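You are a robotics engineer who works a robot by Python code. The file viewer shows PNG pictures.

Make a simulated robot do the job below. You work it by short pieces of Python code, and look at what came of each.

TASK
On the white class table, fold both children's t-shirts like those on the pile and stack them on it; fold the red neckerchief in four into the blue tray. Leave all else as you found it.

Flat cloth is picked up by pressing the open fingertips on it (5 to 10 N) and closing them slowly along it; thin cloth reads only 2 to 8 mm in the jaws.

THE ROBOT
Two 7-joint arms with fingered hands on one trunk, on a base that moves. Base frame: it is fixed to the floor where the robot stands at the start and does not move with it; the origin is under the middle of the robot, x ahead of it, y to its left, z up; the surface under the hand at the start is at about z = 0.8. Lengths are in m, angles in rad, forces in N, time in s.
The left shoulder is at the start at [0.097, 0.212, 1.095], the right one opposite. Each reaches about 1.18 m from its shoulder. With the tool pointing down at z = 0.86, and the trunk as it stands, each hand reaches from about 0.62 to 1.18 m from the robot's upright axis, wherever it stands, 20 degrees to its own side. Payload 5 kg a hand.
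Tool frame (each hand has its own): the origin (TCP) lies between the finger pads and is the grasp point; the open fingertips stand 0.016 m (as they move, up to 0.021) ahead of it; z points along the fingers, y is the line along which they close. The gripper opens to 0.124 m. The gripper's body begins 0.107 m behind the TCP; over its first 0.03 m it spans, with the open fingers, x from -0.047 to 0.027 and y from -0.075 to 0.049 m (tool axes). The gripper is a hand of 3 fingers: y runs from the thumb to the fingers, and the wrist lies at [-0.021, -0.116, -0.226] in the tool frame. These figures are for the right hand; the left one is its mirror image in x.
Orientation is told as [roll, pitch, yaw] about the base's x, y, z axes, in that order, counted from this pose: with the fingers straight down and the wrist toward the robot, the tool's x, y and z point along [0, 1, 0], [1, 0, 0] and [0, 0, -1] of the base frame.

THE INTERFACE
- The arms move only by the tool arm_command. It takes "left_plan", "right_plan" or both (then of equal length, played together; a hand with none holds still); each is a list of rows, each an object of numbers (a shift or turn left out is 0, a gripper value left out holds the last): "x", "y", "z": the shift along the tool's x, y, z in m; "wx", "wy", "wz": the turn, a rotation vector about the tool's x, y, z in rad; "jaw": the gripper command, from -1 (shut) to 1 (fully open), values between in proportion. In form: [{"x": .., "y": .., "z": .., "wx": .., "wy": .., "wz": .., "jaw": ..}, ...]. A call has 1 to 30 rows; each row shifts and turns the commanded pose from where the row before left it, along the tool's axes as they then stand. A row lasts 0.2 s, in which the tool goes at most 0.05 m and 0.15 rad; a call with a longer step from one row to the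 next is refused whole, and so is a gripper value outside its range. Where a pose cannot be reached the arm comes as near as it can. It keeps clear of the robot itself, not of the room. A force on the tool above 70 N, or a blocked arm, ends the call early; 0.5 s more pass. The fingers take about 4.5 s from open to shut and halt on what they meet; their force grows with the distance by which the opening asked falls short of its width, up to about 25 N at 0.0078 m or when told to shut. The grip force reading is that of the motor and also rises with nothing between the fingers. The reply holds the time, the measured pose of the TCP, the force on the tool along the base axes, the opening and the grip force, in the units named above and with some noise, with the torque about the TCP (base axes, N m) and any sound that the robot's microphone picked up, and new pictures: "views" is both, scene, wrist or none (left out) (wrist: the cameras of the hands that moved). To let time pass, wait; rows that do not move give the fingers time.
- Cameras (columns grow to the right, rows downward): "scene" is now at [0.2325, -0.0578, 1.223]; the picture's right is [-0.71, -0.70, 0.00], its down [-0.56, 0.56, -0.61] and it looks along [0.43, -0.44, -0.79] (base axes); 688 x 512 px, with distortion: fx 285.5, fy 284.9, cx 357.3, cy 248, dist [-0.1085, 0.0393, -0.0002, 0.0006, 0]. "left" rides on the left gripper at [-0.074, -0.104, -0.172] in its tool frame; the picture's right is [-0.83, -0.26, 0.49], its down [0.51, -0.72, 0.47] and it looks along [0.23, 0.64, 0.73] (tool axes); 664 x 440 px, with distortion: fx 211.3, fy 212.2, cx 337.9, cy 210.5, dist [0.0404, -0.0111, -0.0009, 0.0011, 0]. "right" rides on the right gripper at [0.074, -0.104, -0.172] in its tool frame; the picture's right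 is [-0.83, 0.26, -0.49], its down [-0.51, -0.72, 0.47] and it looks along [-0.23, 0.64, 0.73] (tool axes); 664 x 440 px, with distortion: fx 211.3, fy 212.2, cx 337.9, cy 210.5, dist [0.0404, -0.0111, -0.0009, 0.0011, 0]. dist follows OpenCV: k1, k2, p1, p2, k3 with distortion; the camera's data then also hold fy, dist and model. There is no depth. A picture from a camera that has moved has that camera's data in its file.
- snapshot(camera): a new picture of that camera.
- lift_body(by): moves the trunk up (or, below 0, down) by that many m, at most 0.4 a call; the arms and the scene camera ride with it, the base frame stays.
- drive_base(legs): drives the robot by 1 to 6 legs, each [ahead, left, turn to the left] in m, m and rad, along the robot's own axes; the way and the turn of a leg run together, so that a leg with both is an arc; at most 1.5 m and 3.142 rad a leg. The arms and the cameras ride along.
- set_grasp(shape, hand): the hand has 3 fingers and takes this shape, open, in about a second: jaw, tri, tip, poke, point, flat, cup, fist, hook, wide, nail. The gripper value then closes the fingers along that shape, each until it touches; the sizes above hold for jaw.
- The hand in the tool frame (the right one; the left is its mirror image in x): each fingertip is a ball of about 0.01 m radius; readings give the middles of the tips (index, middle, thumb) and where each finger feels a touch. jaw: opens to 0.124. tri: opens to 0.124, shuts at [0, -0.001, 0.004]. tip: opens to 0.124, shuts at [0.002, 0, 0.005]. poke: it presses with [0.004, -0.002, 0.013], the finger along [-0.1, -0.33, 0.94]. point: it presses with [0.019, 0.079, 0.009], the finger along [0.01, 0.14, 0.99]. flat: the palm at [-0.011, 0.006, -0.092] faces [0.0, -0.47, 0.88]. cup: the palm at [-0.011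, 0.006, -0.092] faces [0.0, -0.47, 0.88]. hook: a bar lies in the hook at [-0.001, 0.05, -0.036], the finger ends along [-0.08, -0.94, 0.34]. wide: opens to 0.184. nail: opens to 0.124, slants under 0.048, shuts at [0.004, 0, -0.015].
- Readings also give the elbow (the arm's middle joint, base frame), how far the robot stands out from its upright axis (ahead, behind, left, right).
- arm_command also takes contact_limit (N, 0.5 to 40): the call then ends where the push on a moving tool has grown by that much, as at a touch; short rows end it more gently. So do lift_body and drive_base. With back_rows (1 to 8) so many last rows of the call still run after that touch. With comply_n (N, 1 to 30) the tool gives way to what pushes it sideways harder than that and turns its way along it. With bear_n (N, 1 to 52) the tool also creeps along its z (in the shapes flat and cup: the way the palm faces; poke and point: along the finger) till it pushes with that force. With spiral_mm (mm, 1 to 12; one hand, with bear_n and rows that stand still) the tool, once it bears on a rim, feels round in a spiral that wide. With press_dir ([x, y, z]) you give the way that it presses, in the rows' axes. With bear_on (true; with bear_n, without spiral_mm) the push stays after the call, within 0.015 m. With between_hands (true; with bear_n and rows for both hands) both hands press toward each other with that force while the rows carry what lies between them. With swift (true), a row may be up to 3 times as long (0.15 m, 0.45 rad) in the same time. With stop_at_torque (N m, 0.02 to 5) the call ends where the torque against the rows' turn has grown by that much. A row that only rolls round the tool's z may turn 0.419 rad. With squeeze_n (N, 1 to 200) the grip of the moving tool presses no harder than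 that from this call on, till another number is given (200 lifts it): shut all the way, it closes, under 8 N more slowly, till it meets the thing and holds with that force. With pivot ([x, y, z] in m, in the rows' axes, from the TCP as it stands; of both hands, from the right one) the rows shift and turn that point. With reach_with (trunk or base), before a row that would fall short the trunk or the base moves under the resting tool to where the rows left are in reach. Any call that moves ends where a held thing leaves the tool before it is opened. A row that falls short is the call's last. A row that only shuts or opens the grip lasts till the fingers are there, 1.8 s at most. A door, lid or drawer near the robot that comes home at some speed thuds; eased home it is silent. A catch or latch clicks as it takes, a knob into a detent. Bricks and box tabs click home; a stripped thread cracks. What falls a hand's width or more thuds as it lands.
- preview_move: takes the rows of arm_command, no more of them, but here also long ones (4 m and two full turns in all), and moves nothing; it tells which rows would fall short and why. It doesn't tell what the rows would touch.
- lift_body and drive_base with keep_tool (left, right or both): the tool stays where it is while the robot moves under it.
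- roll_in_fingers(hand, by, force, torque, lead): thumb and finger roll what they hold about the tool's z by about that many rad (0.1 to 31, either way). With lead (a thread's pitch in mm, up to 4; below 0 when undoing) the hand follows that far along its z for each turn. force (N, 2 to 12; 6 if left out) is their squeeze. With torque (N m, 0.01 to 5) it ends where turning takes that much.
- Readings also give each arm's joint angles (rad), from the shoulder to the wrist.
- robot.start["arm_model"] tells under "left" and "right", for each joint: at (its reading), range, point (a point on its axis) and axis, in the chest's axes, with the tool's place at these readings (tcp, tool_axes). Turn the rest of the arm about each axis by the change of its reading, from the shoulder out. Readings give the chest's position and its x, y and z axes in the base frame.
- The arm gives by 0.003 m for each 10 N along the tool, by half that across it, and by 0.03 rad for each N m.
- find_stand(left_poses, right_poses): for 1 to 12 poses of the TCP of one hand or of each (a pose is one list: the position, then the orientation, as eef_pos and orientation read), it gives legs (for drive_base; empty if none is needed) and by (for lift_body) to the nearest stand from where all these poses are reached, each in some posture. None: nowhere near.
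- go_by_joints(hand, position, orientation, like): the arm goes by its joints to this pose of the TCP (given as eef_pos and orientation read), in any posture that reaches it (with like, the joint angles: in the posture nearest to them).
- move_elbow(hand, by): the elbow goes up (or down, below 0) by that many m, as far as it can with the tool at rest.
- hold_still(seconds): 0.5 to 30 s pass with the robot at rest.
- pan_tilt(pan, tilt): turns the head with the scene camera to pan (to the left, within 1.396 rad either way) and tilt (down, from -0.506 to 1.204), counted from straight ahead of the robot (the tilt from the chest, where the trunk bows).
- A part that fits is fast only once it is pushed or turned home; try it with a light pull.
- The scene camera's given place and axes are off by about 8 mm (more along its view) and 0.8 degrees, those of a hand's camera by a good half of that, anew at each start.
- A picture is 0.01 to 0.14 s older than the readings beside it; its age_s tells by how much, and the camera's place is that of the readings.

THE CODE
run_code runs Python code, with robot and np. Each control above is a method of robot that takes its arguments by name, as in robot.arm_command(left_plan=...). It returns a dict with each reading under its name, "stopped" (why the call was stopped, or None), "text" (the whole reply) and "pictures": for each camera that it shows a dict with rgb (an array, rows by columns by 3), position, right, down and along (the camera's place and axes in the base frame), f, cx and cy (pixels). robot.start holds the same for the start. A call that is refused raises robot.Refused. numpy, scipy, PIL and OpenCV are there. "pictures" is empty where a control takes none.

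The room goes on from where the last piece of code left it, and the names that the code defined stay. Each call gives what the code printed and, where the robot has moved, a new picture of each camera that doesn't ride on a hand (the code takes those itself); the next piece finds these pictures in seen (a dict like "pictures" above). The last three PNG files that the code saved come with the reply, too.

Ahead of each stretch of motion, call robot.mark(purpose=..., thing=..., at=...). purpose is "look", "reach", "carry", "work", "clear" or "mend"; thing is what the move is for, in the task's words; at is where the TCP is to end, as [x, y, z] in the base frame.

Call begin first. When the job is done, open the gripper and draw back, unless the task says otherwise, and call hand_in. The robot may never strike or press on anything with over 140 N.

Request:
begin()

```text
The code runs in /workdir/runs/start0.
time: 0.0
left_eef_pos: [0.7071, 0.028, 0.9657]
left_orientation: [0.0, 0.005, -0.006]
left_contact_force: [0.0, 0.0, 0.0]
left_moment: [0.0, 0.0, 0.0]
left_gripper_width: 0.1239
left_gripper_force: 0.1
left_shape: jaw
left_fingertips: [[-0.0095, 0.0705, 0.0044], [0.0156, 0.0717, 0.0047], [-0.0006, -0.0725, 0.0024]]
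left_joint angles: [2.121, 0.635, -1.265, 2.077, 1.009, -1.698, 1.311]
left_elbow: [0.5019, 0.468, 1.0772]
right_eef_pos: [0.5621, -0.4063, 0.9768]
right_orientation: [-0.005, -0.005, 0.005]
right_contact_force: [0.0, 0.0, 0.0]
right_moment: [0.0, 0.0, 0.0]
right_gripper_width: 0.1239
right_gripper_force: 0.1
right_shape: jaw
right_fingertips: [[0.0092, 0.071, 0.0042], [-0.0159, 0.0728, 0.0047], [-0.0005, -0.0719, 0.0027]]
right_joint angles: [0.48, 1.445, 0.501, 2.347, 1.297, -1.426, 0.714]
right_elbow: [0.122, -0.688, 1.0478]
trunk travel left (down, up): [-0.284, 0.279]
robot x, y, heading: [-0.005, 0.0007, -0.002]
stands out: [0.8, 0.3, 0.55, 0.78]
chest position: [0.0809, 0.0001, 1.1071]
chest axes: [[0.812, 0.0001, -0.5836], [-0.0001, 1.0, 0.0], [0.5836, 0.0001, 0.812]]
head pan, tilt: [-0.791, 0.911]
at 0 s; pictures: scene
```

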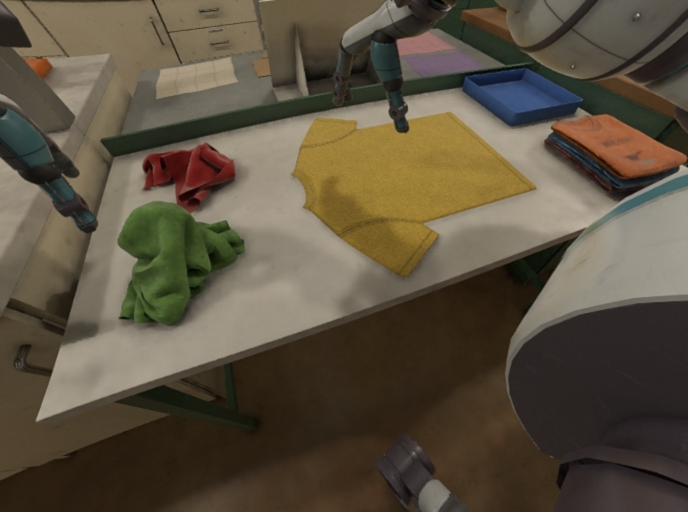

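```python
import numpy as np, cv2, os, json
from PIL import Image
print(os.getcwd())
s=robot.start
for k,v in s.items():
    if k not in('pictures','text'): print(k, v)
for c,p in s['pictures'].items():
    print(c,{k:(v if k!='rgb' else v.shape) for k,v in p.items()})
P={}
for c in ['scene','left','right']:
    r=robot.snapshot(camera=c)
    P[c]=r['pictures'][c]
    print(c,{k:(v if k!='rgb' else v.shape) for k,v in P[c].items()})
    Image.fromarray(P[c]['rgb']).resize((P[c]['rgb'].shape[1]*2,P[c]['rgb'].shape[0]*2),Image.LANCZOS).save(f'{c}0.png')
print([m for m in dir(robot) if not m.startswith('_')])
```

```text
/workdir/runs/start0
stopped None
time 0.0
left_eef_pos [0.7071, 0.028, 0.9657]
left_orientation [0.0, 0.005, -0.006]
left_contact_force [0.0, 0.0, 0.0]
left_moment [0.0, 0.0, 0.0]
left_gripper_width 0.1239
left_gripper_force 0.1
left_shape jaw
left_fingertips [[-0.0095, 0.0705, 0.0044], [0.0156, 0.0717, 0.0047], [-0.0006, -0.0725, 0.0024]]
left_joint angles [2.121, 0.635, -1.265, 2.077, 1.009, -1.698, 1.311]
left_elbow [0.5019, 0.468, 1.0772]
right_eef_pos [0.5621, -0.4063, 0.9768]
right_orientation [-0.005, -0.005, 0.005]
right_contact_force [0.0, 0.0, 0.0]
right_moment [0.0, 0.0, 0.0]
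right_gripper_width 0.1239
right_gripper_force 0.1
right_shape jaw
right_fingertips [[0.0092, 0.071, 0.0042], [-0.0159, 0.0728, 0.0047], [-0.0005, -0.0719, 0.0027]]
right_joint angles [0.48, 1.445, 0.501, 2.347, 1.297, -1.426, 0.714]
right_elbow [0.122, -0.688, 1.0478]
trunk travel left (down, up) [-0.284, 0.279]
robot x, y, heading [-0.005, 0.0007, -0.002]
stands out [0.8, 0.3, 0.55, 0.78]
chest position [0.0809, 0.0001, 1.1071]
chest axes [[0.812, 0.0001, -0.5836], [-0.0001, 1.0, 0.0], [0.5836, 0.0001, 0.812]]
head pan, tilt [-0.791, 0.911]
arm_model {'left': {'at': [2.12127, 0.63582, -1.26536, 2.07642, 1.00845, -1.69751, 1.31022], 'range': [[-1.15192, 2.96706], [-0.40143, 2.56563], [-2.56563, 2.56563], [0.03491, 2.51327], [-2.86234, 2.86234], [-2.00713, 2.00713], [-3.00197, 3.00197]], 'point': [[0.02, 0.1279, 0.0], [0.02, 0.2117, 0.0], [0.1184, 0.2969, 0.0604], [0.3597, 0.4682, 0.2212], [0.3802, 0.338, 0.2835], [0.366, 0.0501, 0.3674], [0.4184, 0.0499, 0.3508]], 'axis': [[0.0, -1.0, 0.0], [-0.5231, 0.0, 0.8523], [-0.6858, -0.5938, -0.4209], [0.651, -0.2419, -0.7195], [0.0474, 0.959, -0.2795], [-0.2939, -0.254, -0.9215], [-0.953, 0.0037, 0.3029]], 'slides': [False, False, False, False, False, False, False], 'tcp': [0.5908, 0.028, 0.2505], 'tool_axes': [[0.0047, 1.0, 0.0025], [0.8154, -0.0052, 0.5788], [0.5788, -0.0007, -0.8154]]}, 'right': {'at': [0.48066, 1.44478, 0.50143, 2.34782, 1.29661, -1.42611, 0.71332], 'range': [[-1.15192, 2.96706], [-0.40143, 2.56563], [-2.56563, 2.56563], [0.03491, 2.51327], [-2.86234, 2.86234], [-2.00713, 2.00713], [-3.00197, 3.00197]], 'point': [[0.02, -0.128, 0.0], [0.02, -0.2117, 0.0], [0.0283, -0.3541, -0.016], [0.0678, -0.6885, -0.0235], [0.1337, -0.6232, 0.0889], [0.2407, -0.4272, 0.2897], [0.2933, -0.4273, 0.2736]], 'axis': [[0.0, -1.0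, 0.0], [-0.8867, 0.0, -0.4623], [0.0581, -0.9921, -0.1114], [-0.8284, -0.1101, 0.5492], [0.3565, 0.6526, 0.6686], [0.1915, -0.7514, 0.6314], [0.9563, -0.0019, -0.2924]], 'slides': [False, False, False, False, False, False, False], 'tcp': [0.4669, -0.4067, 0.1752], 'tool_axes': [[-0.0003, 1.0, -0.0074], [0.809, 0.0046, 0.5878], [0.5878, -0.0058, -0.809]]}}
scene {'position': array([ 0.2325, -0.0578,  1.223 ]), 'right': array([-0.7111, -0.7031,  0.    ]), 'down': array([-0.5552,  0.5615, -0.6136]), 'along': array([ 0.4314, -0.4363, -0.7896]), 'f': 285.5, 'cx': 357.3, 'cy': 248.0, 'fy': 284.9, 'dist': array([-0.1085,  0.0393, -0.0002,  0.0006,  0.    ]), 'model': 'radial', 'age_s': 0.104, 'rgb': (512, 688, 3)}
right {'position': array([ 0.4569, -0.3326,  1.1476]), 'right': array([ 0.2645, -0.8258,  0.4981]), 'down': array([-0.7158, -0.5142, -0.4725]), 'along': array([ 0.6464, -0.2316, -0.7271]), 'f': 211.3, 'cx': 337.9, 'cy': 210.5, 'fy': 212.2, 'dist': array([ 0.0404, -0.0111, -0.0009,  0.0011,  0.    ]), 'model': 'radial', 'age_s': 0.111, 'rgb': (440, 664, 3)}
left {'position': array([ 0.6031, -0.0448,  1.1383]), 'right': array([-0.2674, -0.8294, -0.4906]), 'down': array([-0.7225,  0.5094, -0.4674]), 'along': array([ 0.6375,  0.2294, -0.7355]), 'f': 211.3, 'cx': 337.9, 'cy': 210.5, 'fy': 212.2, 'dist': array([ 0.0404, -0.0111, -0.0009,  0.0011,  0.    ]), 'model': 'radial', 'age_s': 0.122, 'rgb': (440, 664, 3)}
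scene {'position': array([ 0.2325, -0.0578,  1.223 ]), 'right': array([-0.7111, -0.7031,  0.    ]), 'down': array([-0.5552,  0.5615, -0.6136]), 'along': array([ 0.4314, -0.4363, -0.7896]), 'f': 285.5, 'cx': 357.3, 'cy': 248.0, 'fy': 284.9, 'dist': array([-0.1085,  0.0393, -0.0002,  0.0006,  0.    ]), 'model': 'radial', 'age_s': 0.104, 'rgb': (512, 688, 3)}
left {'position': array([ 0.6031, -0.0448,  1.1383]), 'right': array([-0.2674, -0.8294, -0.4906]), 'down': array([-0.7225,  0.5094, -0.4674]), 'along': array([ 0.6375,  0.2294, -0.7355]), 'f': 211.3, 'cx': 337.9, 'cy': 210.5, 'fy': 212.2, 'dist': array([ 0.0404, -0.0111, -0.0009,  0.0011,  0.    ]), 'model': 'radial', 'age_s': 0.122, 'rgb': (440, 664, 3)}
right {'position': array([ 0.4569, -0.3326,  1.1476]), 'right': array([ 0.2645, -0.8258,  0.4981]), 'down': array([-0.7158, -0.5142, -0.4725]), 'along': array([ 0.6464, -0.2316, -0.7271]), 'f': 211.3, 'cx': 337.9, 'cy': 210.5, 'fy': 212.2, 'dist': array([ 0.0404, -0.0111, -0.0009,  0.0011,  0.    ]), 'model': 'radial', 'age_s': 0.111, 'rgb': (440, 664, 3)}
['Refused', 'start']
at 0 s; pictures: scene0.png, left0.png, right0.png
```

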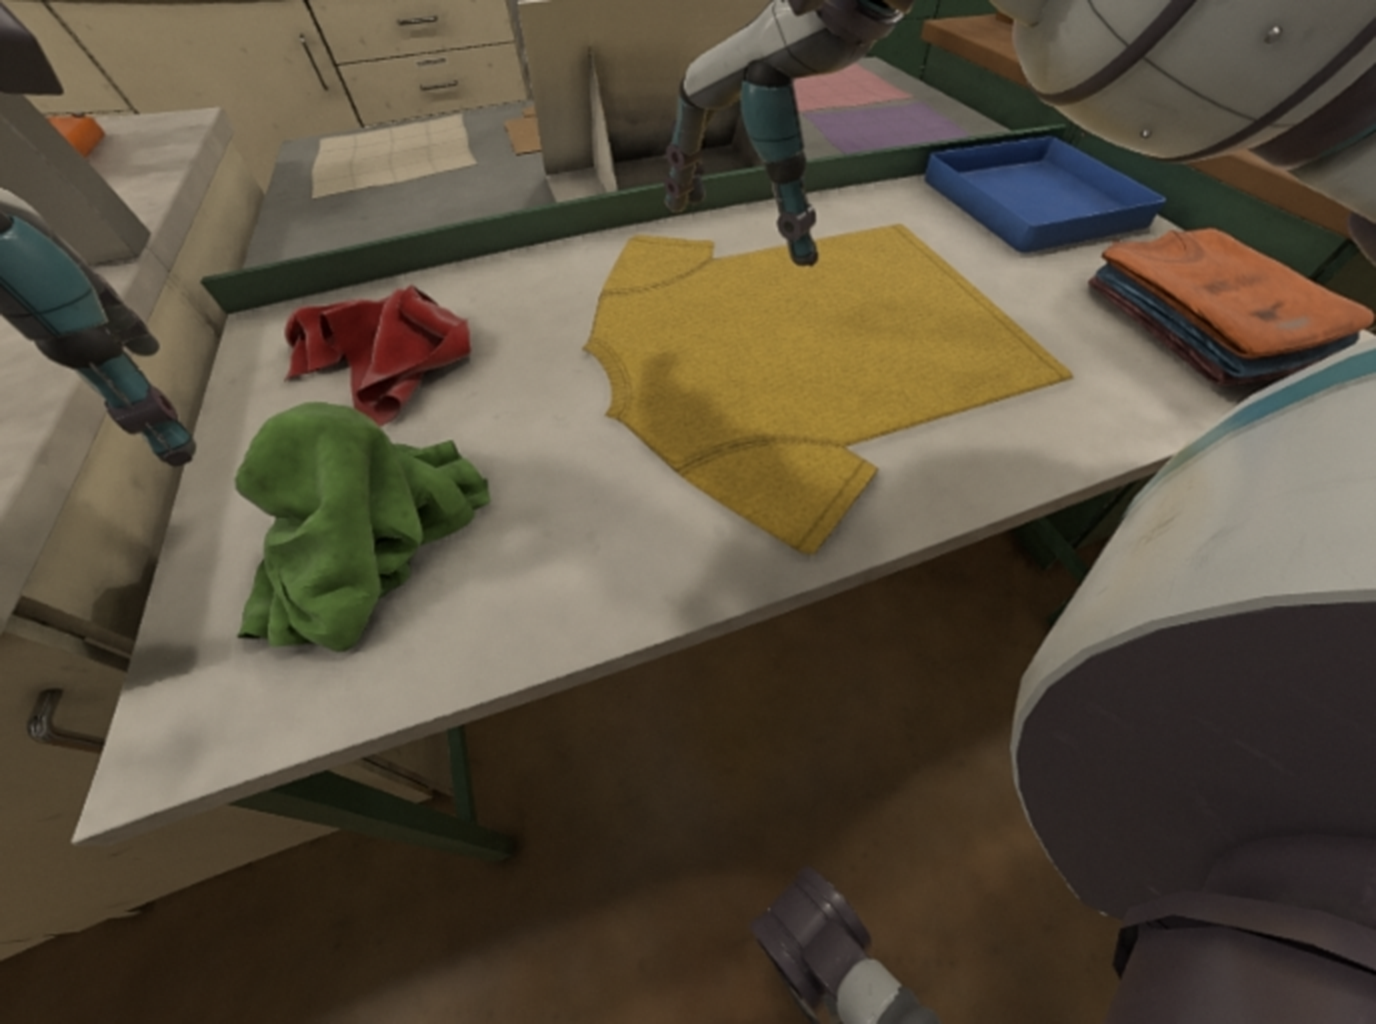

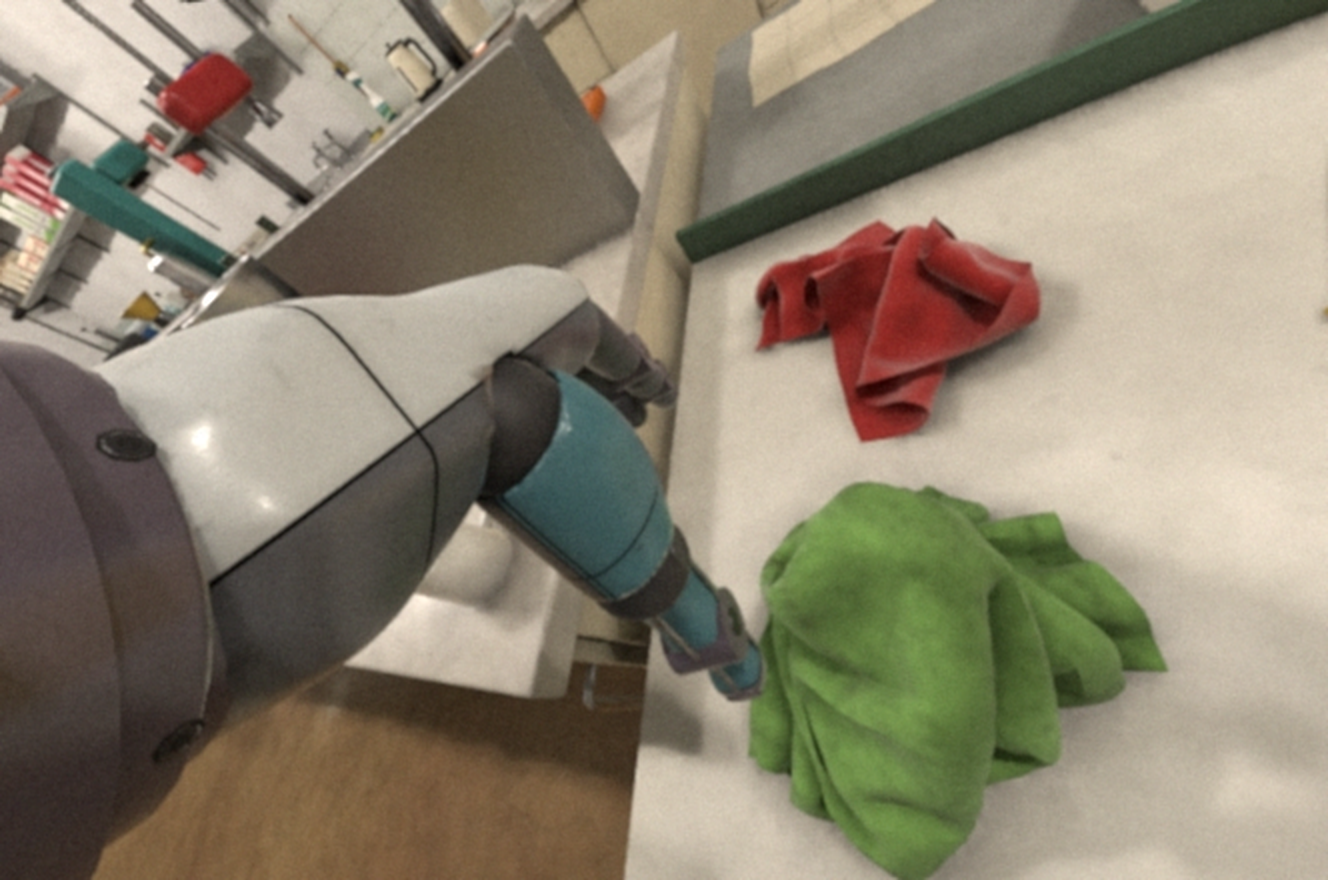

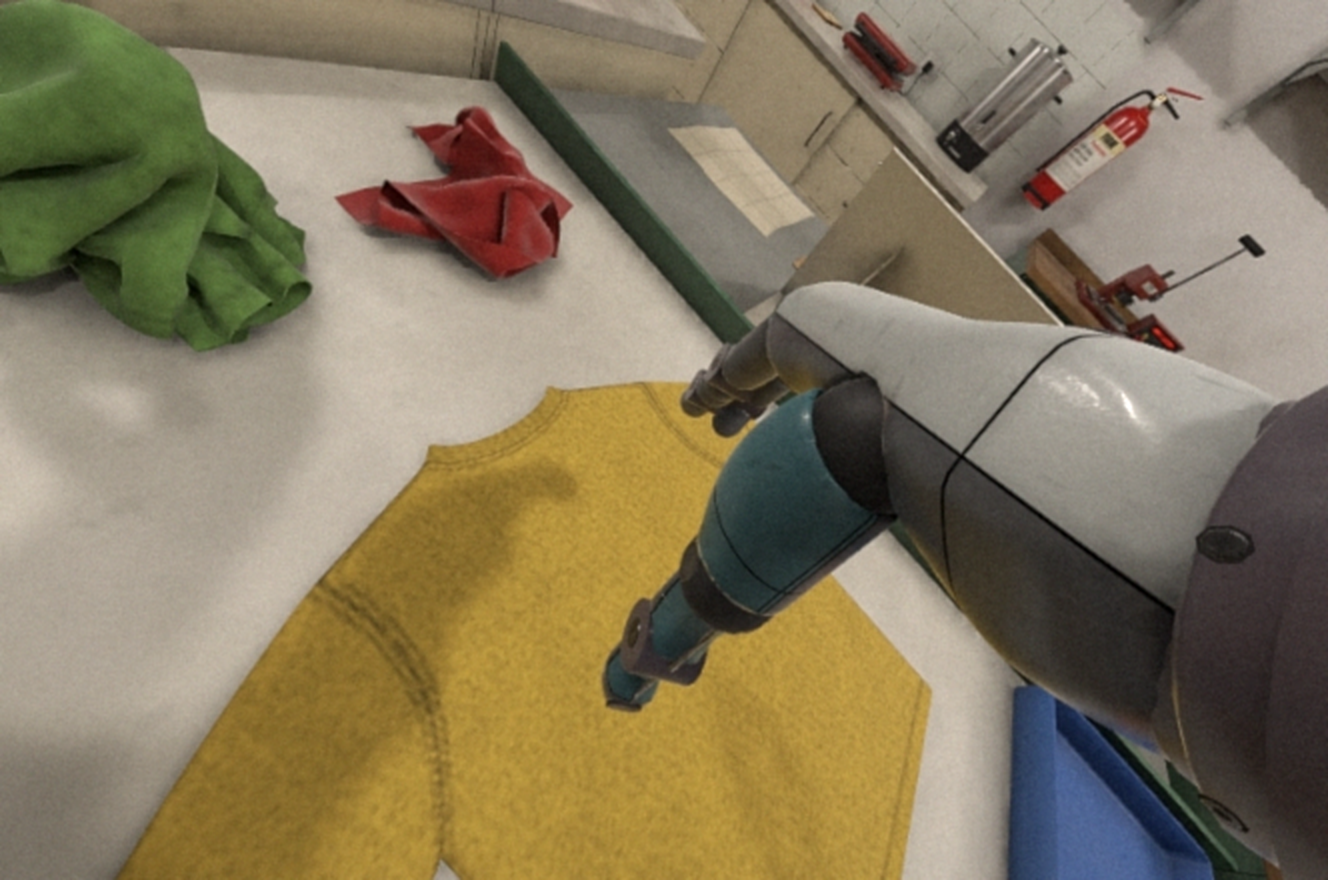

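```python
from scipy.spatial.transform import Rotation as Rot
def camK(p): return np.array([[p['f'],0,p['cx']],[0,p.get('fy',p['f']),p['cy']],[0,0,1.]])
def camR(p): return np.array([p['right'],p['down'],p['along']],float)
def ray(p,u,v):
    x=cv2.undistortPointsIter(np.array([[[u,v]]],float),camK(p),np.array(p['dist'],float),None,None,(3,100,1e-9))[0,0]
    d=camR(p).T@np.array([x[0],x[1],1.]); return d/np.linalg.norm(d)
def bp(p,u,v,z):
    d=ray(p,u,v); o=np.array(p['position']); return o+d*(z-o[2])/d[2]
def proj(p,X):
    X=np.atleast_2d(np.array(X,float)); c=(X-np.array(p['position']))@camR(p).T
    zz=np.maximum(c[:,2],1e-6)
    x=c[:,0]/zz; y=c[:,1]/zz; k1,k2,p1,p2,k3=p['dist']; r2=x*x+y*y
    g=1+k1*r2+k2*r2*r2+k3*r2**3
    xd=x*g+2*p1*x*y+p2*(r2+2*x*x); yd=y*g+p1*(r2+2*y*y)+2*p2*x*y
    uv=np.stack([p['f']*xd+p['cx'],p.get('fy',p['f'])*yd+p['cy']],1)
    uv[(c[:,2]<0.01)|(r2>4.2)]=-1000
    return uv
def tri(obs):
    A=np.zeros((3,3));b=np.zeros(3);L=[]
    for p,u,v in obs:
        d=ray(p,u,v);o=np.array(p['position']);M=np.eye(3)-np.outer(d,d);A+=M;b+=M@o;L.append((M,o))
    X=np.linalg.solve(A,b); return X.round(4),[round(float(np.linalg.norm(M@(X-o))),4) for M,o in L]
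def h(x): return (x-0.5)/2
print(tri([(P['scene'],h(586),h(348)),(P['right'],h(550),h(388))]))
print(tri([(P['scene'],h(607),h(415)),(P['right'],h(430),h(447))]))
print(tri([(P['scene'],h(901),h(225)),(P['right'],h(931),h(688))]))
print(tri([(P['scene'],h(846),h(446)),(P['right'],h(442),h(860))]))
print(tri([(P['scene'],h(228),h(314)),(P['right'],h(495),h(81)),(P['left'],h(693),h(263))]))
print(tri([(P['scene'],h(202),h(280)),(P['right'],h(503),h(41)),(P['left'],h(676),h(234))]))
print(tri([(P['scene'],h(287),h(379)),(P['right'],h(410),h(127)),(P['left'],h(756),h(350))]))
```

```text
(array([ 0.6813, -0.3133,  0.8442]), [0.0012, 0.0012])
(array([ 0.5909, -0.2691,  0.8357]), [0.001, 0.001])
(array([ 0.6097, -0.8012,  0.8309]), [0.0135, 0.0135])
(array([ 0.4062, -0.4019,  0.8281]), [0.0053, 0.0053])
(array([ 1.0676, -0.0446,  0.8374]), [0.0065, 0.0052, 0.004])
(array([ 1.0685, -0.0452,  0.8821]), [0.0073, 0.0047, 0.0044])
(array([ 0.891 , -0.0539,  0.8326]), [0.0053, 0.0045, 0.0043])
at 0 s; pictures: none, as the robot has not moved
```

```python
from PIL import ImageDraw
def ortho(p,z,xr,yr,res=0.001,name=None,grid=0.1,marks=None):
    xs=np.arange(xr[1],xr[0],-res); ys=np.arange(yr[1],yr[0],-res)
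    YY,XX=np.meshgrid(ys,xs)
    uv=proj(p,np.stack([XX.ravel(),YY.ravel(),np.full(XX.size,z)],1)).reshape(*XX.shape,2).astype(np.float32)
    im=cv2.remap(p['rgb'],uv[...,0],uv[...,1],cv2.INTER_CUBIC)
    if name:
        I=Image.fromarray(im);d=ImageDraw.Draw(I,'RGBA')
        for x in np.arange(np.ceil(xr[0]/grid)*grid,xr[1],grid):
            r=(xr[1]-x)/res; d.line([(0,r),(I.size[0],r)],fill=(0,255,255,70)); d.text((2,r),f'{x:.2f}',fill=(255,255,0))
        for y in np.arange(np.ceil(yr[0]/grid)*grid,yr[1],grid):
            c=(yr[1]-y)/res; d.line([(c,0),(c,I.size[1])],fill=(0,255,255,70)); d.text((c+2,2),f'{y:.2f}',fill=(255,255,0))
        for m in (marks or []):
            c=(yr[1]-m[1])/res;r=(xr[1]-m[0])/res; d.ellipse([c-3,r-3,c+3,r+3],outline=(255,0,255))
        I.save(name)
    return im
ortho(P['scene'],0.832,(-0.2,1.2),(-1.4,0.3),0.00125,'o.png');
Image.fromarray(P['scene']['rgb'][50:220,450:688]).resize((238*6,170*6),Image.BICUBIC).save('z.png')
```

```text
at 0 s; pictures: o.png, z.png
```

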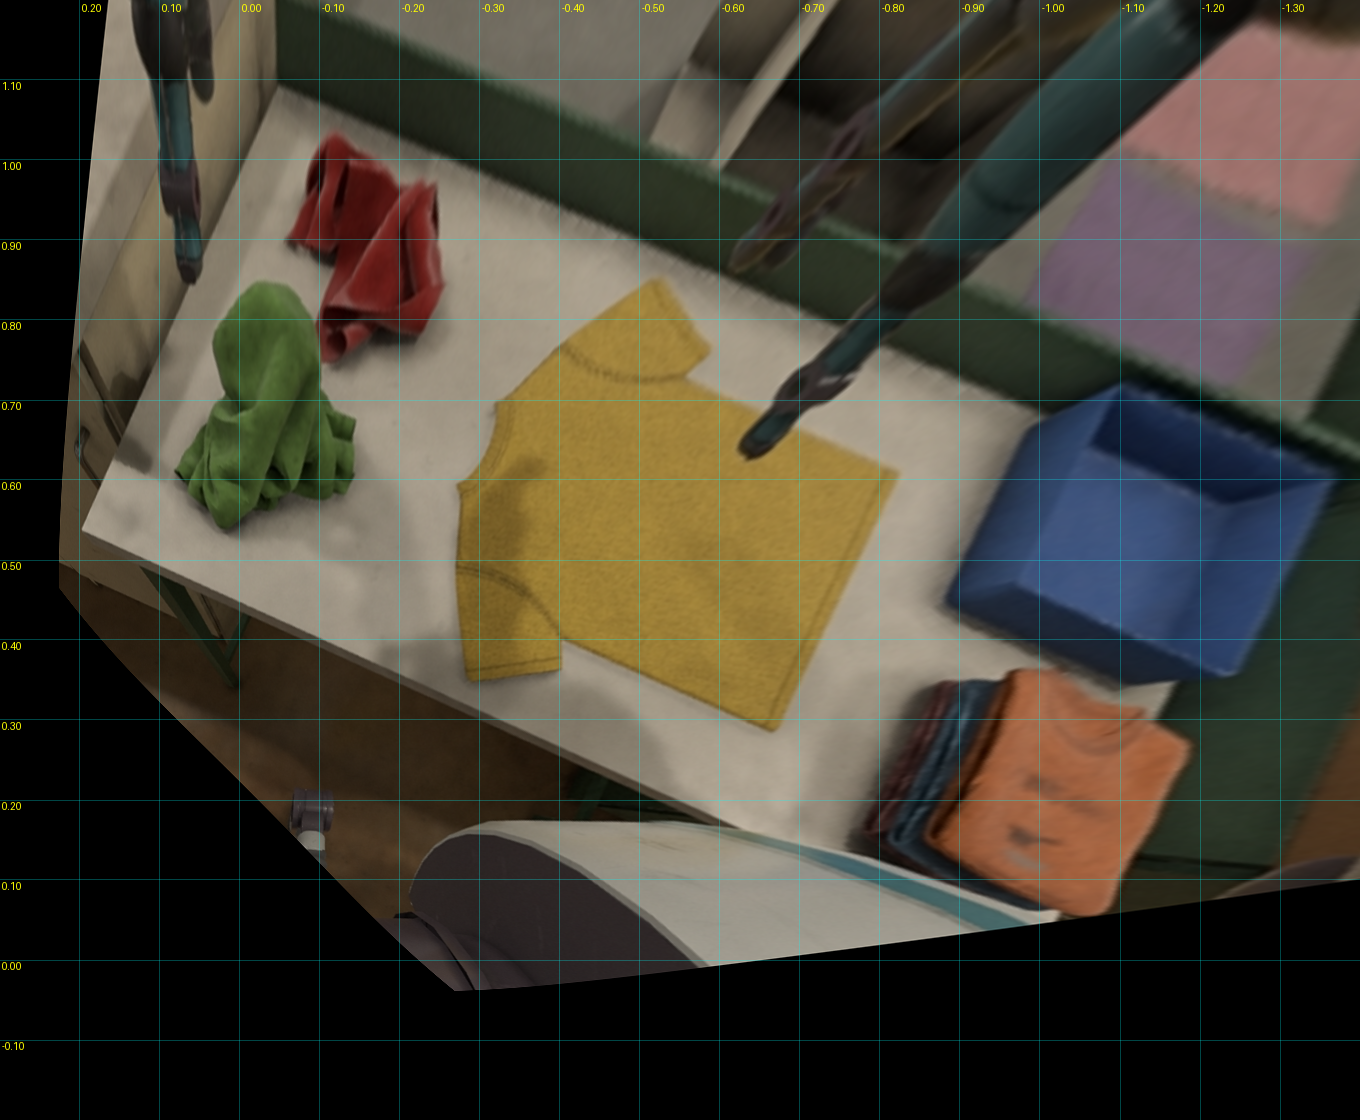

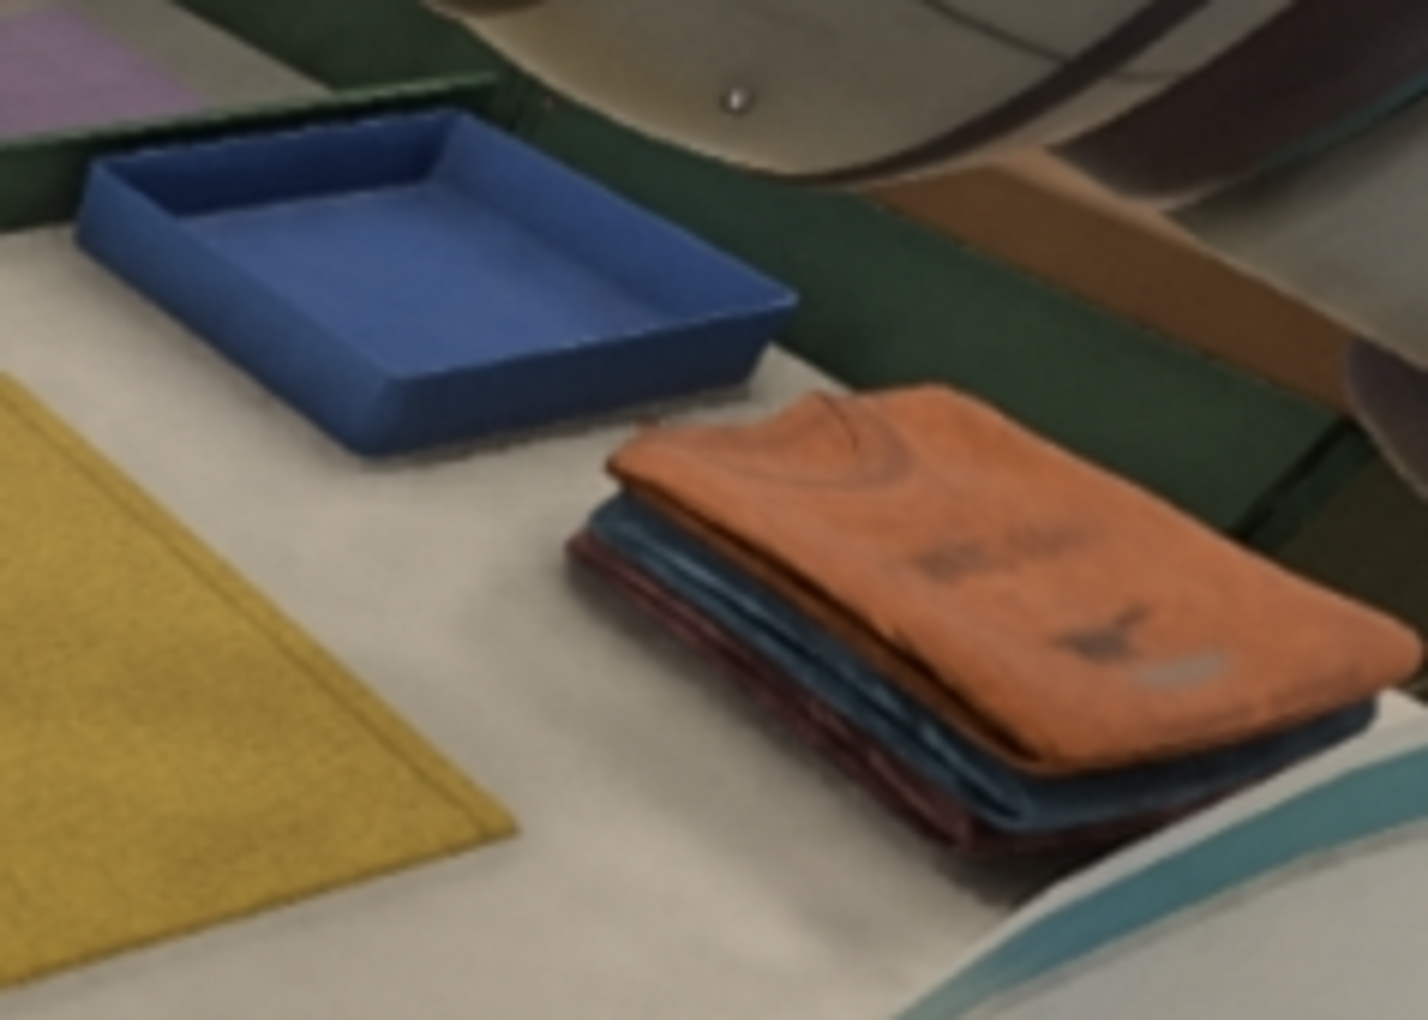

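```python
def show(r,keys=None):
    for k,v in r.items():
        if k in('pictures','text'): continue
        if keys is None or any(q in k for q in keys): print(k,v)
def save(p,name,s=2,box=None):
    a=p['rgb']
    if box: a=a[box[1]:box[3],box[0]:box[2]]
    Image.fromarray(a).resize((int(a.shape[1]*s),int(a.shape[0]*s)),Image.BICUBIC).save(name)
robot.mark(purpose='look',thing='the white class table and the pile',at=[0.56,-0.41,1.2])
r=robot.lift_body(by=0.22); show(r)
P1=robot.snapshot(camera='scene')['pictures']['scene']; save(P1,'a.png')
r=robot.pan_tilt(pan=-1.39,tilt=0.95); P2=r['pictures']['scene']; save(P2,'b.png')
print({k:v for k,v in P2.items() if k!='rgb'})
```

```text
stopped None
time 3.2
left_eef_pos [0.7084, 0.0281, 1.1839]
left_orientation [0.0, 0.012, -0.007]
left_contact_force [0.7, 0.0, -0.3]
left_moment [-0.01, 0.07, 0.0]
left_gripper_width 0.1239
left_gripper_force 0.1
left_shape jaw
left_fingertips [[-0.0095, 0.0705, 0.0044], [0.0156, 0.0717, 0.0047], [-0.0006, -0.0725, 0.0024]]
left_joint angles [1.531, 0.476, -0.908, 1.946, 0.77, -1.871, 1.028]
left_elbow [0.464, 0.406, 1.1821]
right_eef_pos [0.5638, -0.4064, 1.1955]
right_orientation [-0.002, -0.004, 0.005]
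right_contact_force [0.3, 0.3, 0.1]
right_moment [-0.05, 0.04, -0.03]
right_gripper_width 0.1239
right_gripper_force 0.0
right_shape jaw
right_fingertips [[0.0092, 0.071, 0.0042], [-0.0159, 0.0728, 0.0047], [-0.0005, -0.0719, 0.0027]]
right_joint angles [0.326, 1.756, 0.154, 2.244, 1.361, -1.086, 0.794]
right_elbow [0.083, -0.681, 1.4119]
trunk travel left (down, up) [-0.504, 0.059]
robot x, y, heading [-0.0049, 0.0007, -0.002]
stands out [0.81, 0.26, 0.5, 0.77]
chest position [0.0293, -0.0004, 1.3249]
chest axes [[0.9463, 0.0003, -0.3233], [-0.0002, 1.0, 0.0003], [0.3233, -0.0003, 0.9463]]
head pan, tilt [-0.791, 0.911]
{'position': array([ 0.1092, -0.0775,  1.4618]), 'right': array([-0.9835, -0.1811,  0.    ]), 'down': array([-0.1471,  0.7989, -0.5831]), 'along': array([ 0.1056, -0.5735, -0.8124]), 'f': 285.5, 'cx': 357.3, 'cy': 248.0, 'fy': 284.9, 'dist': array([-0.1085,  0.0393, -0.0002,  0.0006,  0.    ]), 'model': 'radial', 'age_s': 0.102}
at 5 s; pictures: scene, a.png, b.png
```

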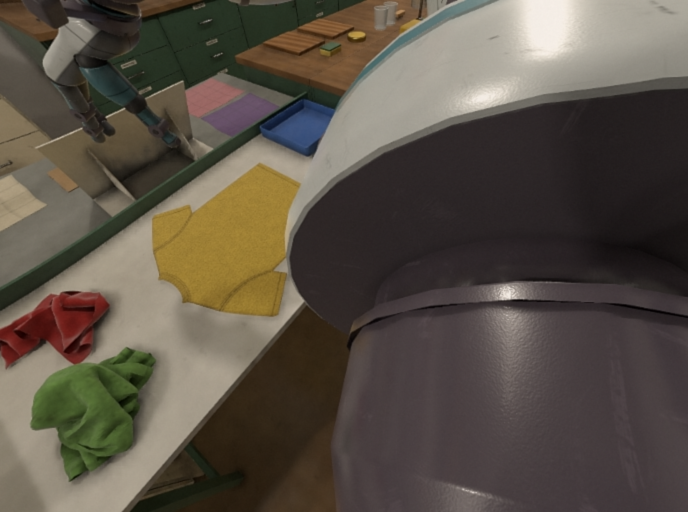

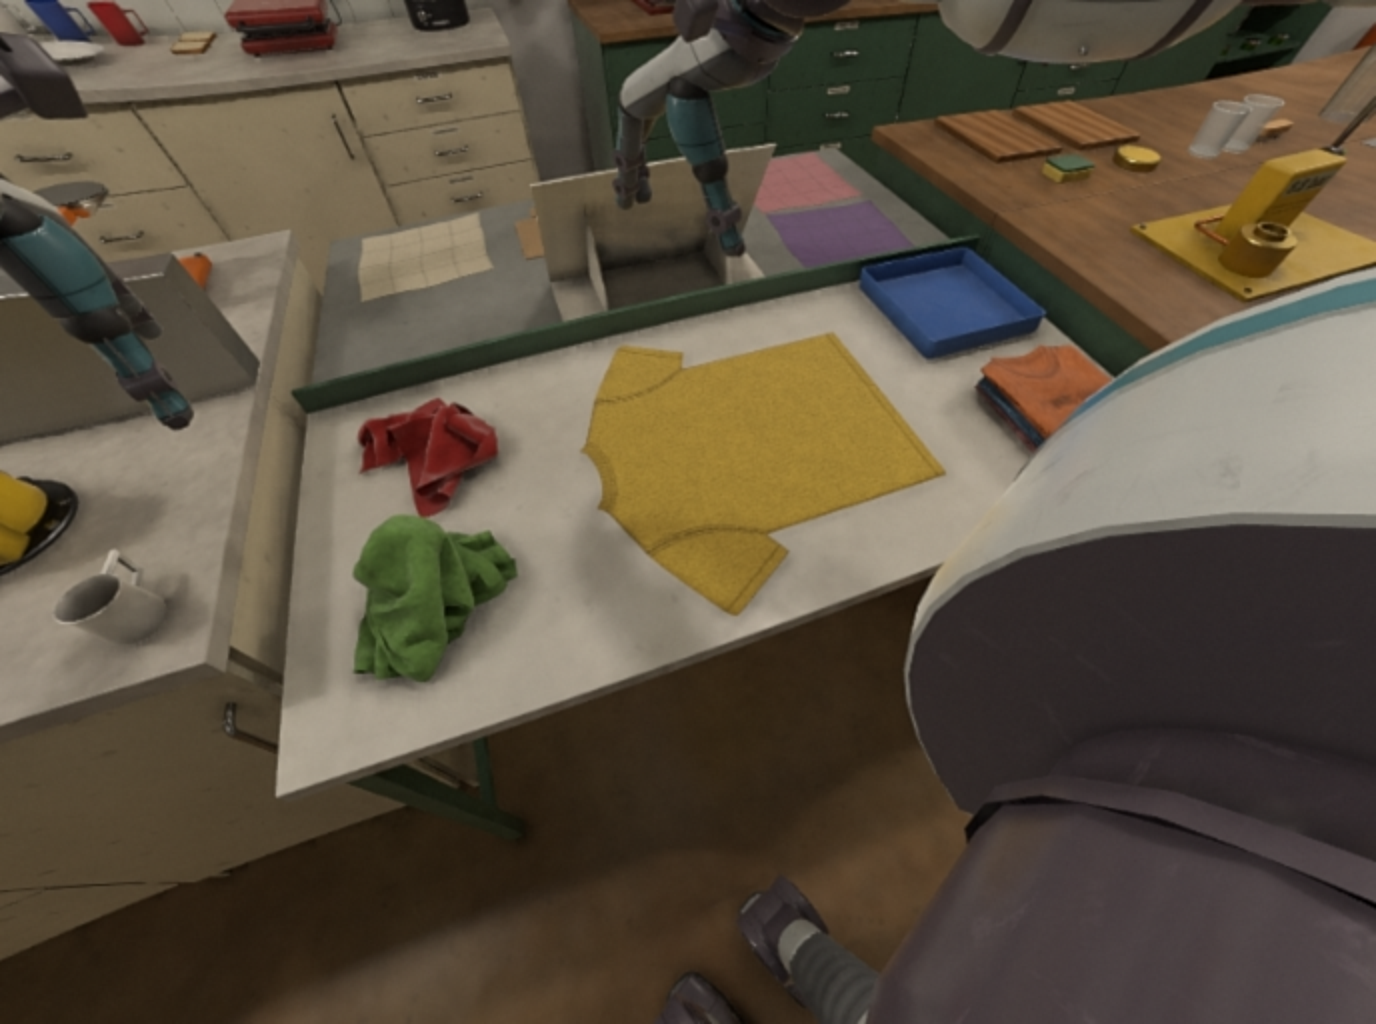

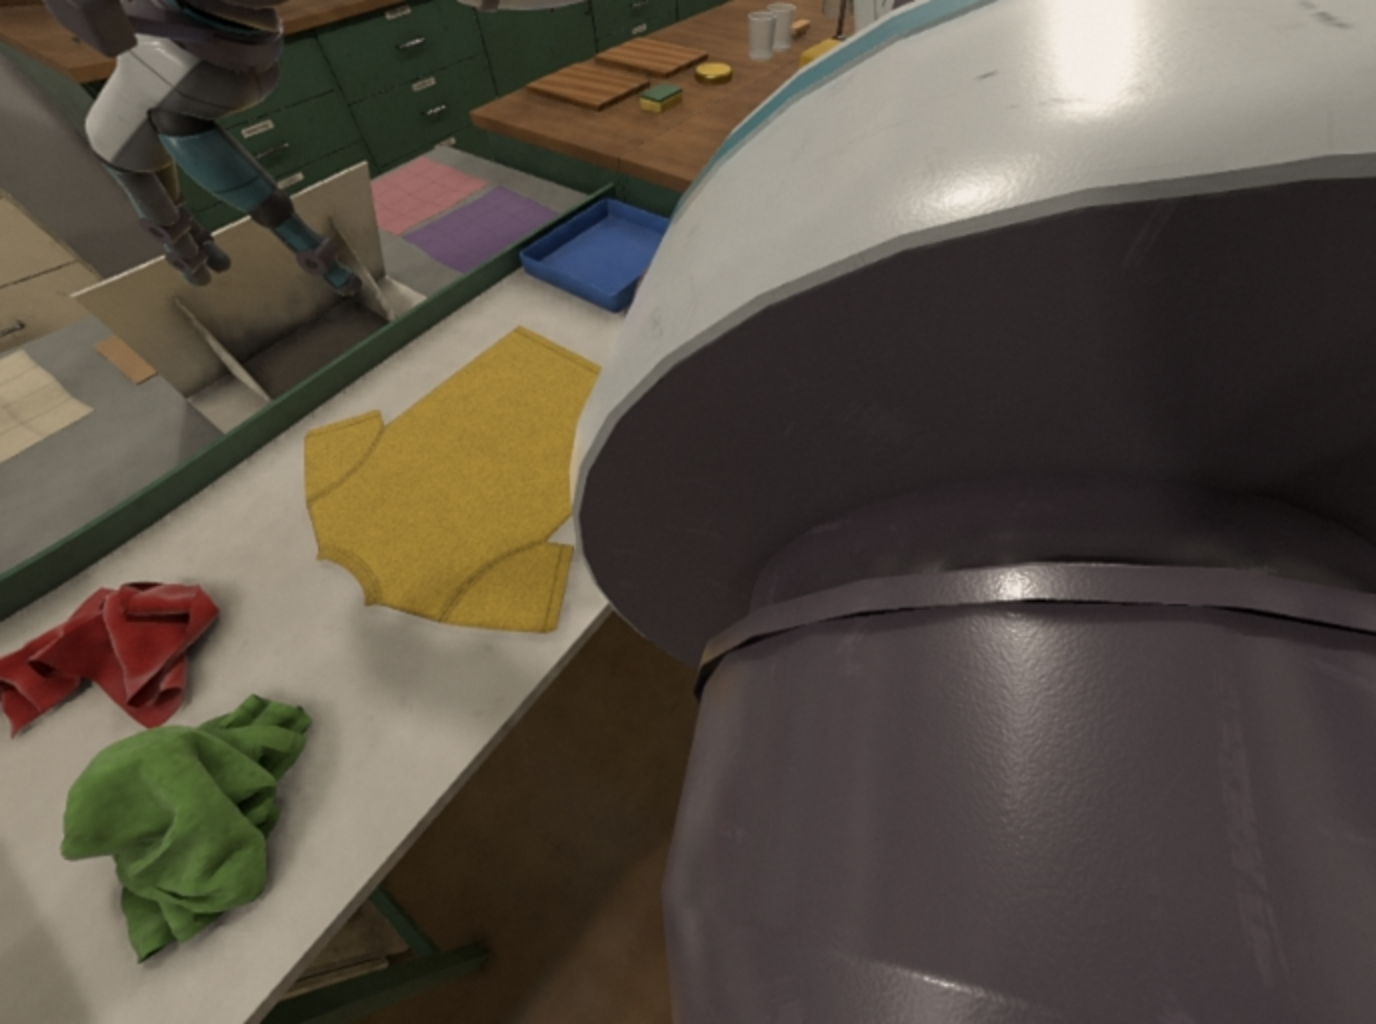

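```python
from scipy.optimize import least_squares
AM=robot.start['arm_model']
R0=np.array([[0,1,0],[1,0,0],[0,0,-1.]]).T
def rpy2R(o): return Rot.from_euler('xyz',o).as_matrix()@R0
def R2rpy(R): return Rot.from_matrix(R@R0.T).as_euler('xyz')
def rodr(a,t):
    K=np.array([[0,-a[2],a[1]],[a[2],0,-a[0]],[-a[1],a[0],0]]); return np.eye(3)+np.sin(t)*K+(1-np.cos(t))*K@K
for hd in AM:
    m=AM[hd]; m['A']=np.array(m['axis']); m['A']/=np.linalg.norm(m['A'],axis=1)[:,None]; m['Pn']=np.array(m['point']); m['q0']=np.array(m['at']); m['lim']=np.array(m['range'])
    U,_,Vt=np.linalg.svd(np.array(m['tool_axes']).T); m['Rt']=U@Vt
def fk(hd,q,ch):
    m=AM[hd];R=np.eye(3);t=np.zeros(3);pts=[];ax=[]
    for i in range(7):
        pts.append(R@m['Pn'][i]+t); ax.append(R@m['A'][i])
        Ri=rodr(m['A'][i],q[i]-m['q0'][i]); t=t+R@(m['Pn'][i]-Ri@m['Pn'][i]); R=R@Ri
    cp,cR=ch
    return cp+cR@(R@np.array(m['tcp'])+t), cR@R@m['Rt'], cp+np.array(pts)@cR.T, np.array(ax)@cR.T
def chest(r): return (np.array(r['chest position']),np.array(r['chest axes']).T)
S=r
for hd in('left','right'):
    p,R,pts,ax=fk(hd,S[hd+'_joint angles'],chest(S)); print(p,R2rpy(R),S[hd+'_eef_pos'],S[hd+'_orientation']); print(pts.round(3))
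# furniture
s0=P['scene']
print('near-left table corner',tri([(s0,h(75),h(840)),(P1,h(277),h(795))]))
print('far-left',tri([(s0,h(228),h(314)),(P1,h(306),h(413))]))
print('hem near',tri([(s0,h(1072),h(377)),(P1,h(945),h(474))]))
print('hem far',tri([(s0,h(901),h(225)),(P1,h(832),h(334)),(P2,h(520),h(327))]))
print('sleeve near',tri([(s0,h(811),h(554)),(P1,h(735),h(615)),(P2,h(555),h(631))]))
print('counter far corner',tri([(s0,h(219),h(107)),(P1,h(291),h(229))]))
print('bench corner',tri([(s0,h(922),h(22)),(P1,h(873),h(127)),(P2,h(470),h(111))]))
print('tray corners',tri([(s0,450+100/6,50+160/6),(P1,h(864),h(267))]),tri([(s0,450+455/6,50+108/6),(P1,h(963),h(248))]),tri([(s0,450+797/6,50+293/6),(P1,h(1045),h(313))]))
print('pile corner',tri([(s0,450+607/6,50+462/6),(P1,h(982),h(370))]))
print('foot',bp(P1,h(520),h(838),0),bp(P1,h(780),h(900),0.08),bp(P1,h(695),h(990),0.08))
```

```text
[0.70674095 0.02764944 1.18447568] [ 0.00026605  0.01213481 -0.00584387] [0.7067, 0.028, 1.1853] [0.0, 0.011, -0.007]
[[0.047 0.128 1.318]
 [0.047 0.211 1.318]
 [0.166 0.277 1.273]
 [0.464 0.405 1.182]
 [0.529 0.296 1.252]
 [0.594 0.05  1.411]
 [0.626 0.049 1.367]]
[ 0.56213754 -0.40719173  1.19631484] [-0.0027743  -0.00441954  0.00481442] [0.5622, -0.4068, 1.1966] [-0.004, -0.005, 0.005]
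[[ 0.047 -0.128  1.318]
 [ 0.047 -0.212  1.318]
 [ 0.047 -0.353  1.344]
 [ 0.082 -0.682  1.41 ]
 [ 0.213 -0.619  1.419]
 [ 0.445 -0.428  1.421]
 [ 0.479 -0.428  1.378]]
near-left table corner (array([0.5532, 0.2062, 0.8163]), [0.0026, 0.0026])
far-left (array([ 1.1507, -0.0484,  0.806 ]), [0.0016, 0.0016])
hem near (array([ 0.2893, -0.6895,  0.8167]), [0.0015, 0.0015])
hem far (array([ 0.6149, -0.8395,  0.8206]), [0.0015, 0.0045, 0.0058])
sleeve near (array([ 0.3644, -0.3142,  0.7819]), [0.0013, 0.0046, 0.0047])
counter far corner (array([ 1.5925, -0.2329,  0.9204]), [0.0042, 0.0042])
bench corner (array([ 1.0223, -1.536 ,  0.9247]), [0.0057, 0.0027, 0.0084])
tray corners (array([ 0.6743, -1.0091,  0.867 ]), [0.002, 0.002]) (array([ 0.5618, -1.2026,  0.8815]), [0.0033, 0.0033]) (array([ 0.3443, -1.1206,  0.8727]), [0.0009, 0.0009])
pile corner (array([ 0.3511, -0.8862,  0.8674]), [0.001, 0.001])
foot [0.57239366 0.15285424 0.        ] [ 0.07793296 -0.17093754  0.08      ] [0.0954924  0.05495439 0.08      ]
at 5 s; pictures: none, as the robot has not moved
```

```python
def ik(hd,p,R,ch,q0,it=60,margin=0.05):
    m=AM[hd];lo=m['lim'][:,0]+margin;hi=m['lim'][:,1]-margin;q=np.clip(np.array(q0,float),lo,hi)
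    for k in range(it):
        pp,RR,pts,ax=fk(hd,q,ch)
        e=np.r_[p-pp,0.3*Rot.from_matrix(R@RR.T).as_rotvec()]
        if np.linalg.norm(e)<5e-4: break
        J=np.vstack([np.cross(ax,pp-pts).T,0.3*ax.T])
        w=np.ones(7)
        for _ in range(3):
            Jw=J*w; dq=w*(Jw.T@np.linalg.solve(Jw@Jw.T+1e-4*np.eye(6),e))
            bad=((q<=lo+1e-9)&(dq<0))|((q>=hi-1e-9)&(dq>0))
            if not bad.any(): break
            w[bad]=0
        n=np.abs(dq).max()
        if n>0.3: dq*=0.3/n
        q=np.clip(q+dq,lo,hi)
    return q,np.linalg.norm(e),pts
ch=chest(S)
import time
t=time.time()
for yaw in [0,0.8,1.57,-0.8]:
    print('right hand yaw',yaw)
    for x in np.arange(1.1,0.3,-0.1):
        row=''
        for y in np.arange(0.3,-0.71,-0.1):
            q,e,pts=ik('right',np.array([x,y,0.84]),rpy2R([0,0,yaw]),ch,S['right_joint angles'],it=30)
            row+=(' %.2f'%pts[3][2] if e<2e-3 else '  -- ')
        print('%.1f'%x,row)
print(time.time()-t)
```

```text
right hand yaw 0
1.1   --   --   --   --   --   --   --   --   --   --   -- 
1.0   --   --   --   --   --   --   --   --   --   --   -- 
0.9   --   --   --   --   --   --   --  1.35 1.34  --   -- 
0.8   --   --   --   --   --   --  1.37 1.37 1.38 1.33  -- 
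0.7   --   --   --   --   --  1.37 1.37 1.37 1.37 1.09 1.11
0.6   --   --   --   --   --  1.36 1.36 1.36 1.14 1.23 1.22
0.5   --   --   --   --   --  1.34 1.35 1.16 1.33 1.37 1.43
0.4   --   --   --   --   --   --   --  1.34 1.39 1.40 1.03
right hand yaw 0.8
1.1   --   --   --   --   --   --   --   --   --   --   -- 
1.0   --   --   --   --   --   --   --   --   --   --   -- 
0.9   --   --   --   --   --   --   --   --   --   --   -- 
0.8   --   --   --   --   --  1.35 1.34 1.34  --   --   -- 
0.7   --   --   --   --  1.36 1.40 1.44 1.33 1.33  --  1.11
0.6   --   --   --   --  1.36 1.37 1.40 1.34 1.33 1.13 1.13
0.5   --   --   --   --  1.34 1.34 1.14 1.16 1.13 1.11 1.10
0.4   --   --   --   --  1.34 1.10 1.15 1.11 1.08 1.06 1.06
right hand yaw 1.57
1.1   --   --   --   --   --   --   --   --   --   --   -- 
1.0   --   --   --   --   --   --   --   --   --   --   -- 
0.9   --   --   --   --   --   --   --   --   --   --   -- 
0.8   --   --   --   --   --   --   --   --   --   --   -- 
0.7   --   --   --   --   --  1.35 1.34 1.34  --  1.12  -- 
0.6   --   --   --   --  1.35 1.34 1.33 1.34 1.09 1.09 1.11
0.5   --   --   --   --  1.41 1.34 1.08 1.08 1.12 1.12 1.12
0.4   --   --   --   --  1.38 1.07 1.13 1.12 1.10 1.10 1.12
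right hand yaw -0.8
1.1   --   --   --   --   --   --   --   --   --   --   -- 
1.0   --   --   --   --   --   --   --   --   --   --   -- 
0.9   --   --   --   --   --   --   --   --   --   --   -- 
0.8   --   --   --   --   --   --   --  1.37 1.37 1.36 1.35
0.7   --   --   --   --   --   --  1.38 1.38 1.38 1.38 1.38
0.6   --   --   --   --   --   --  1.38 1.38 1.38 1.16 1.20
0.5   --   --   --   --   --  1.35 1.36 1.37 1.22 1.32 1.35
0.4   --   --   --   --   --   --   --  1.18 1.34 1.39 1.40
4.278072357177734
at 5 s; pictures: none, as the robot has not moved
```

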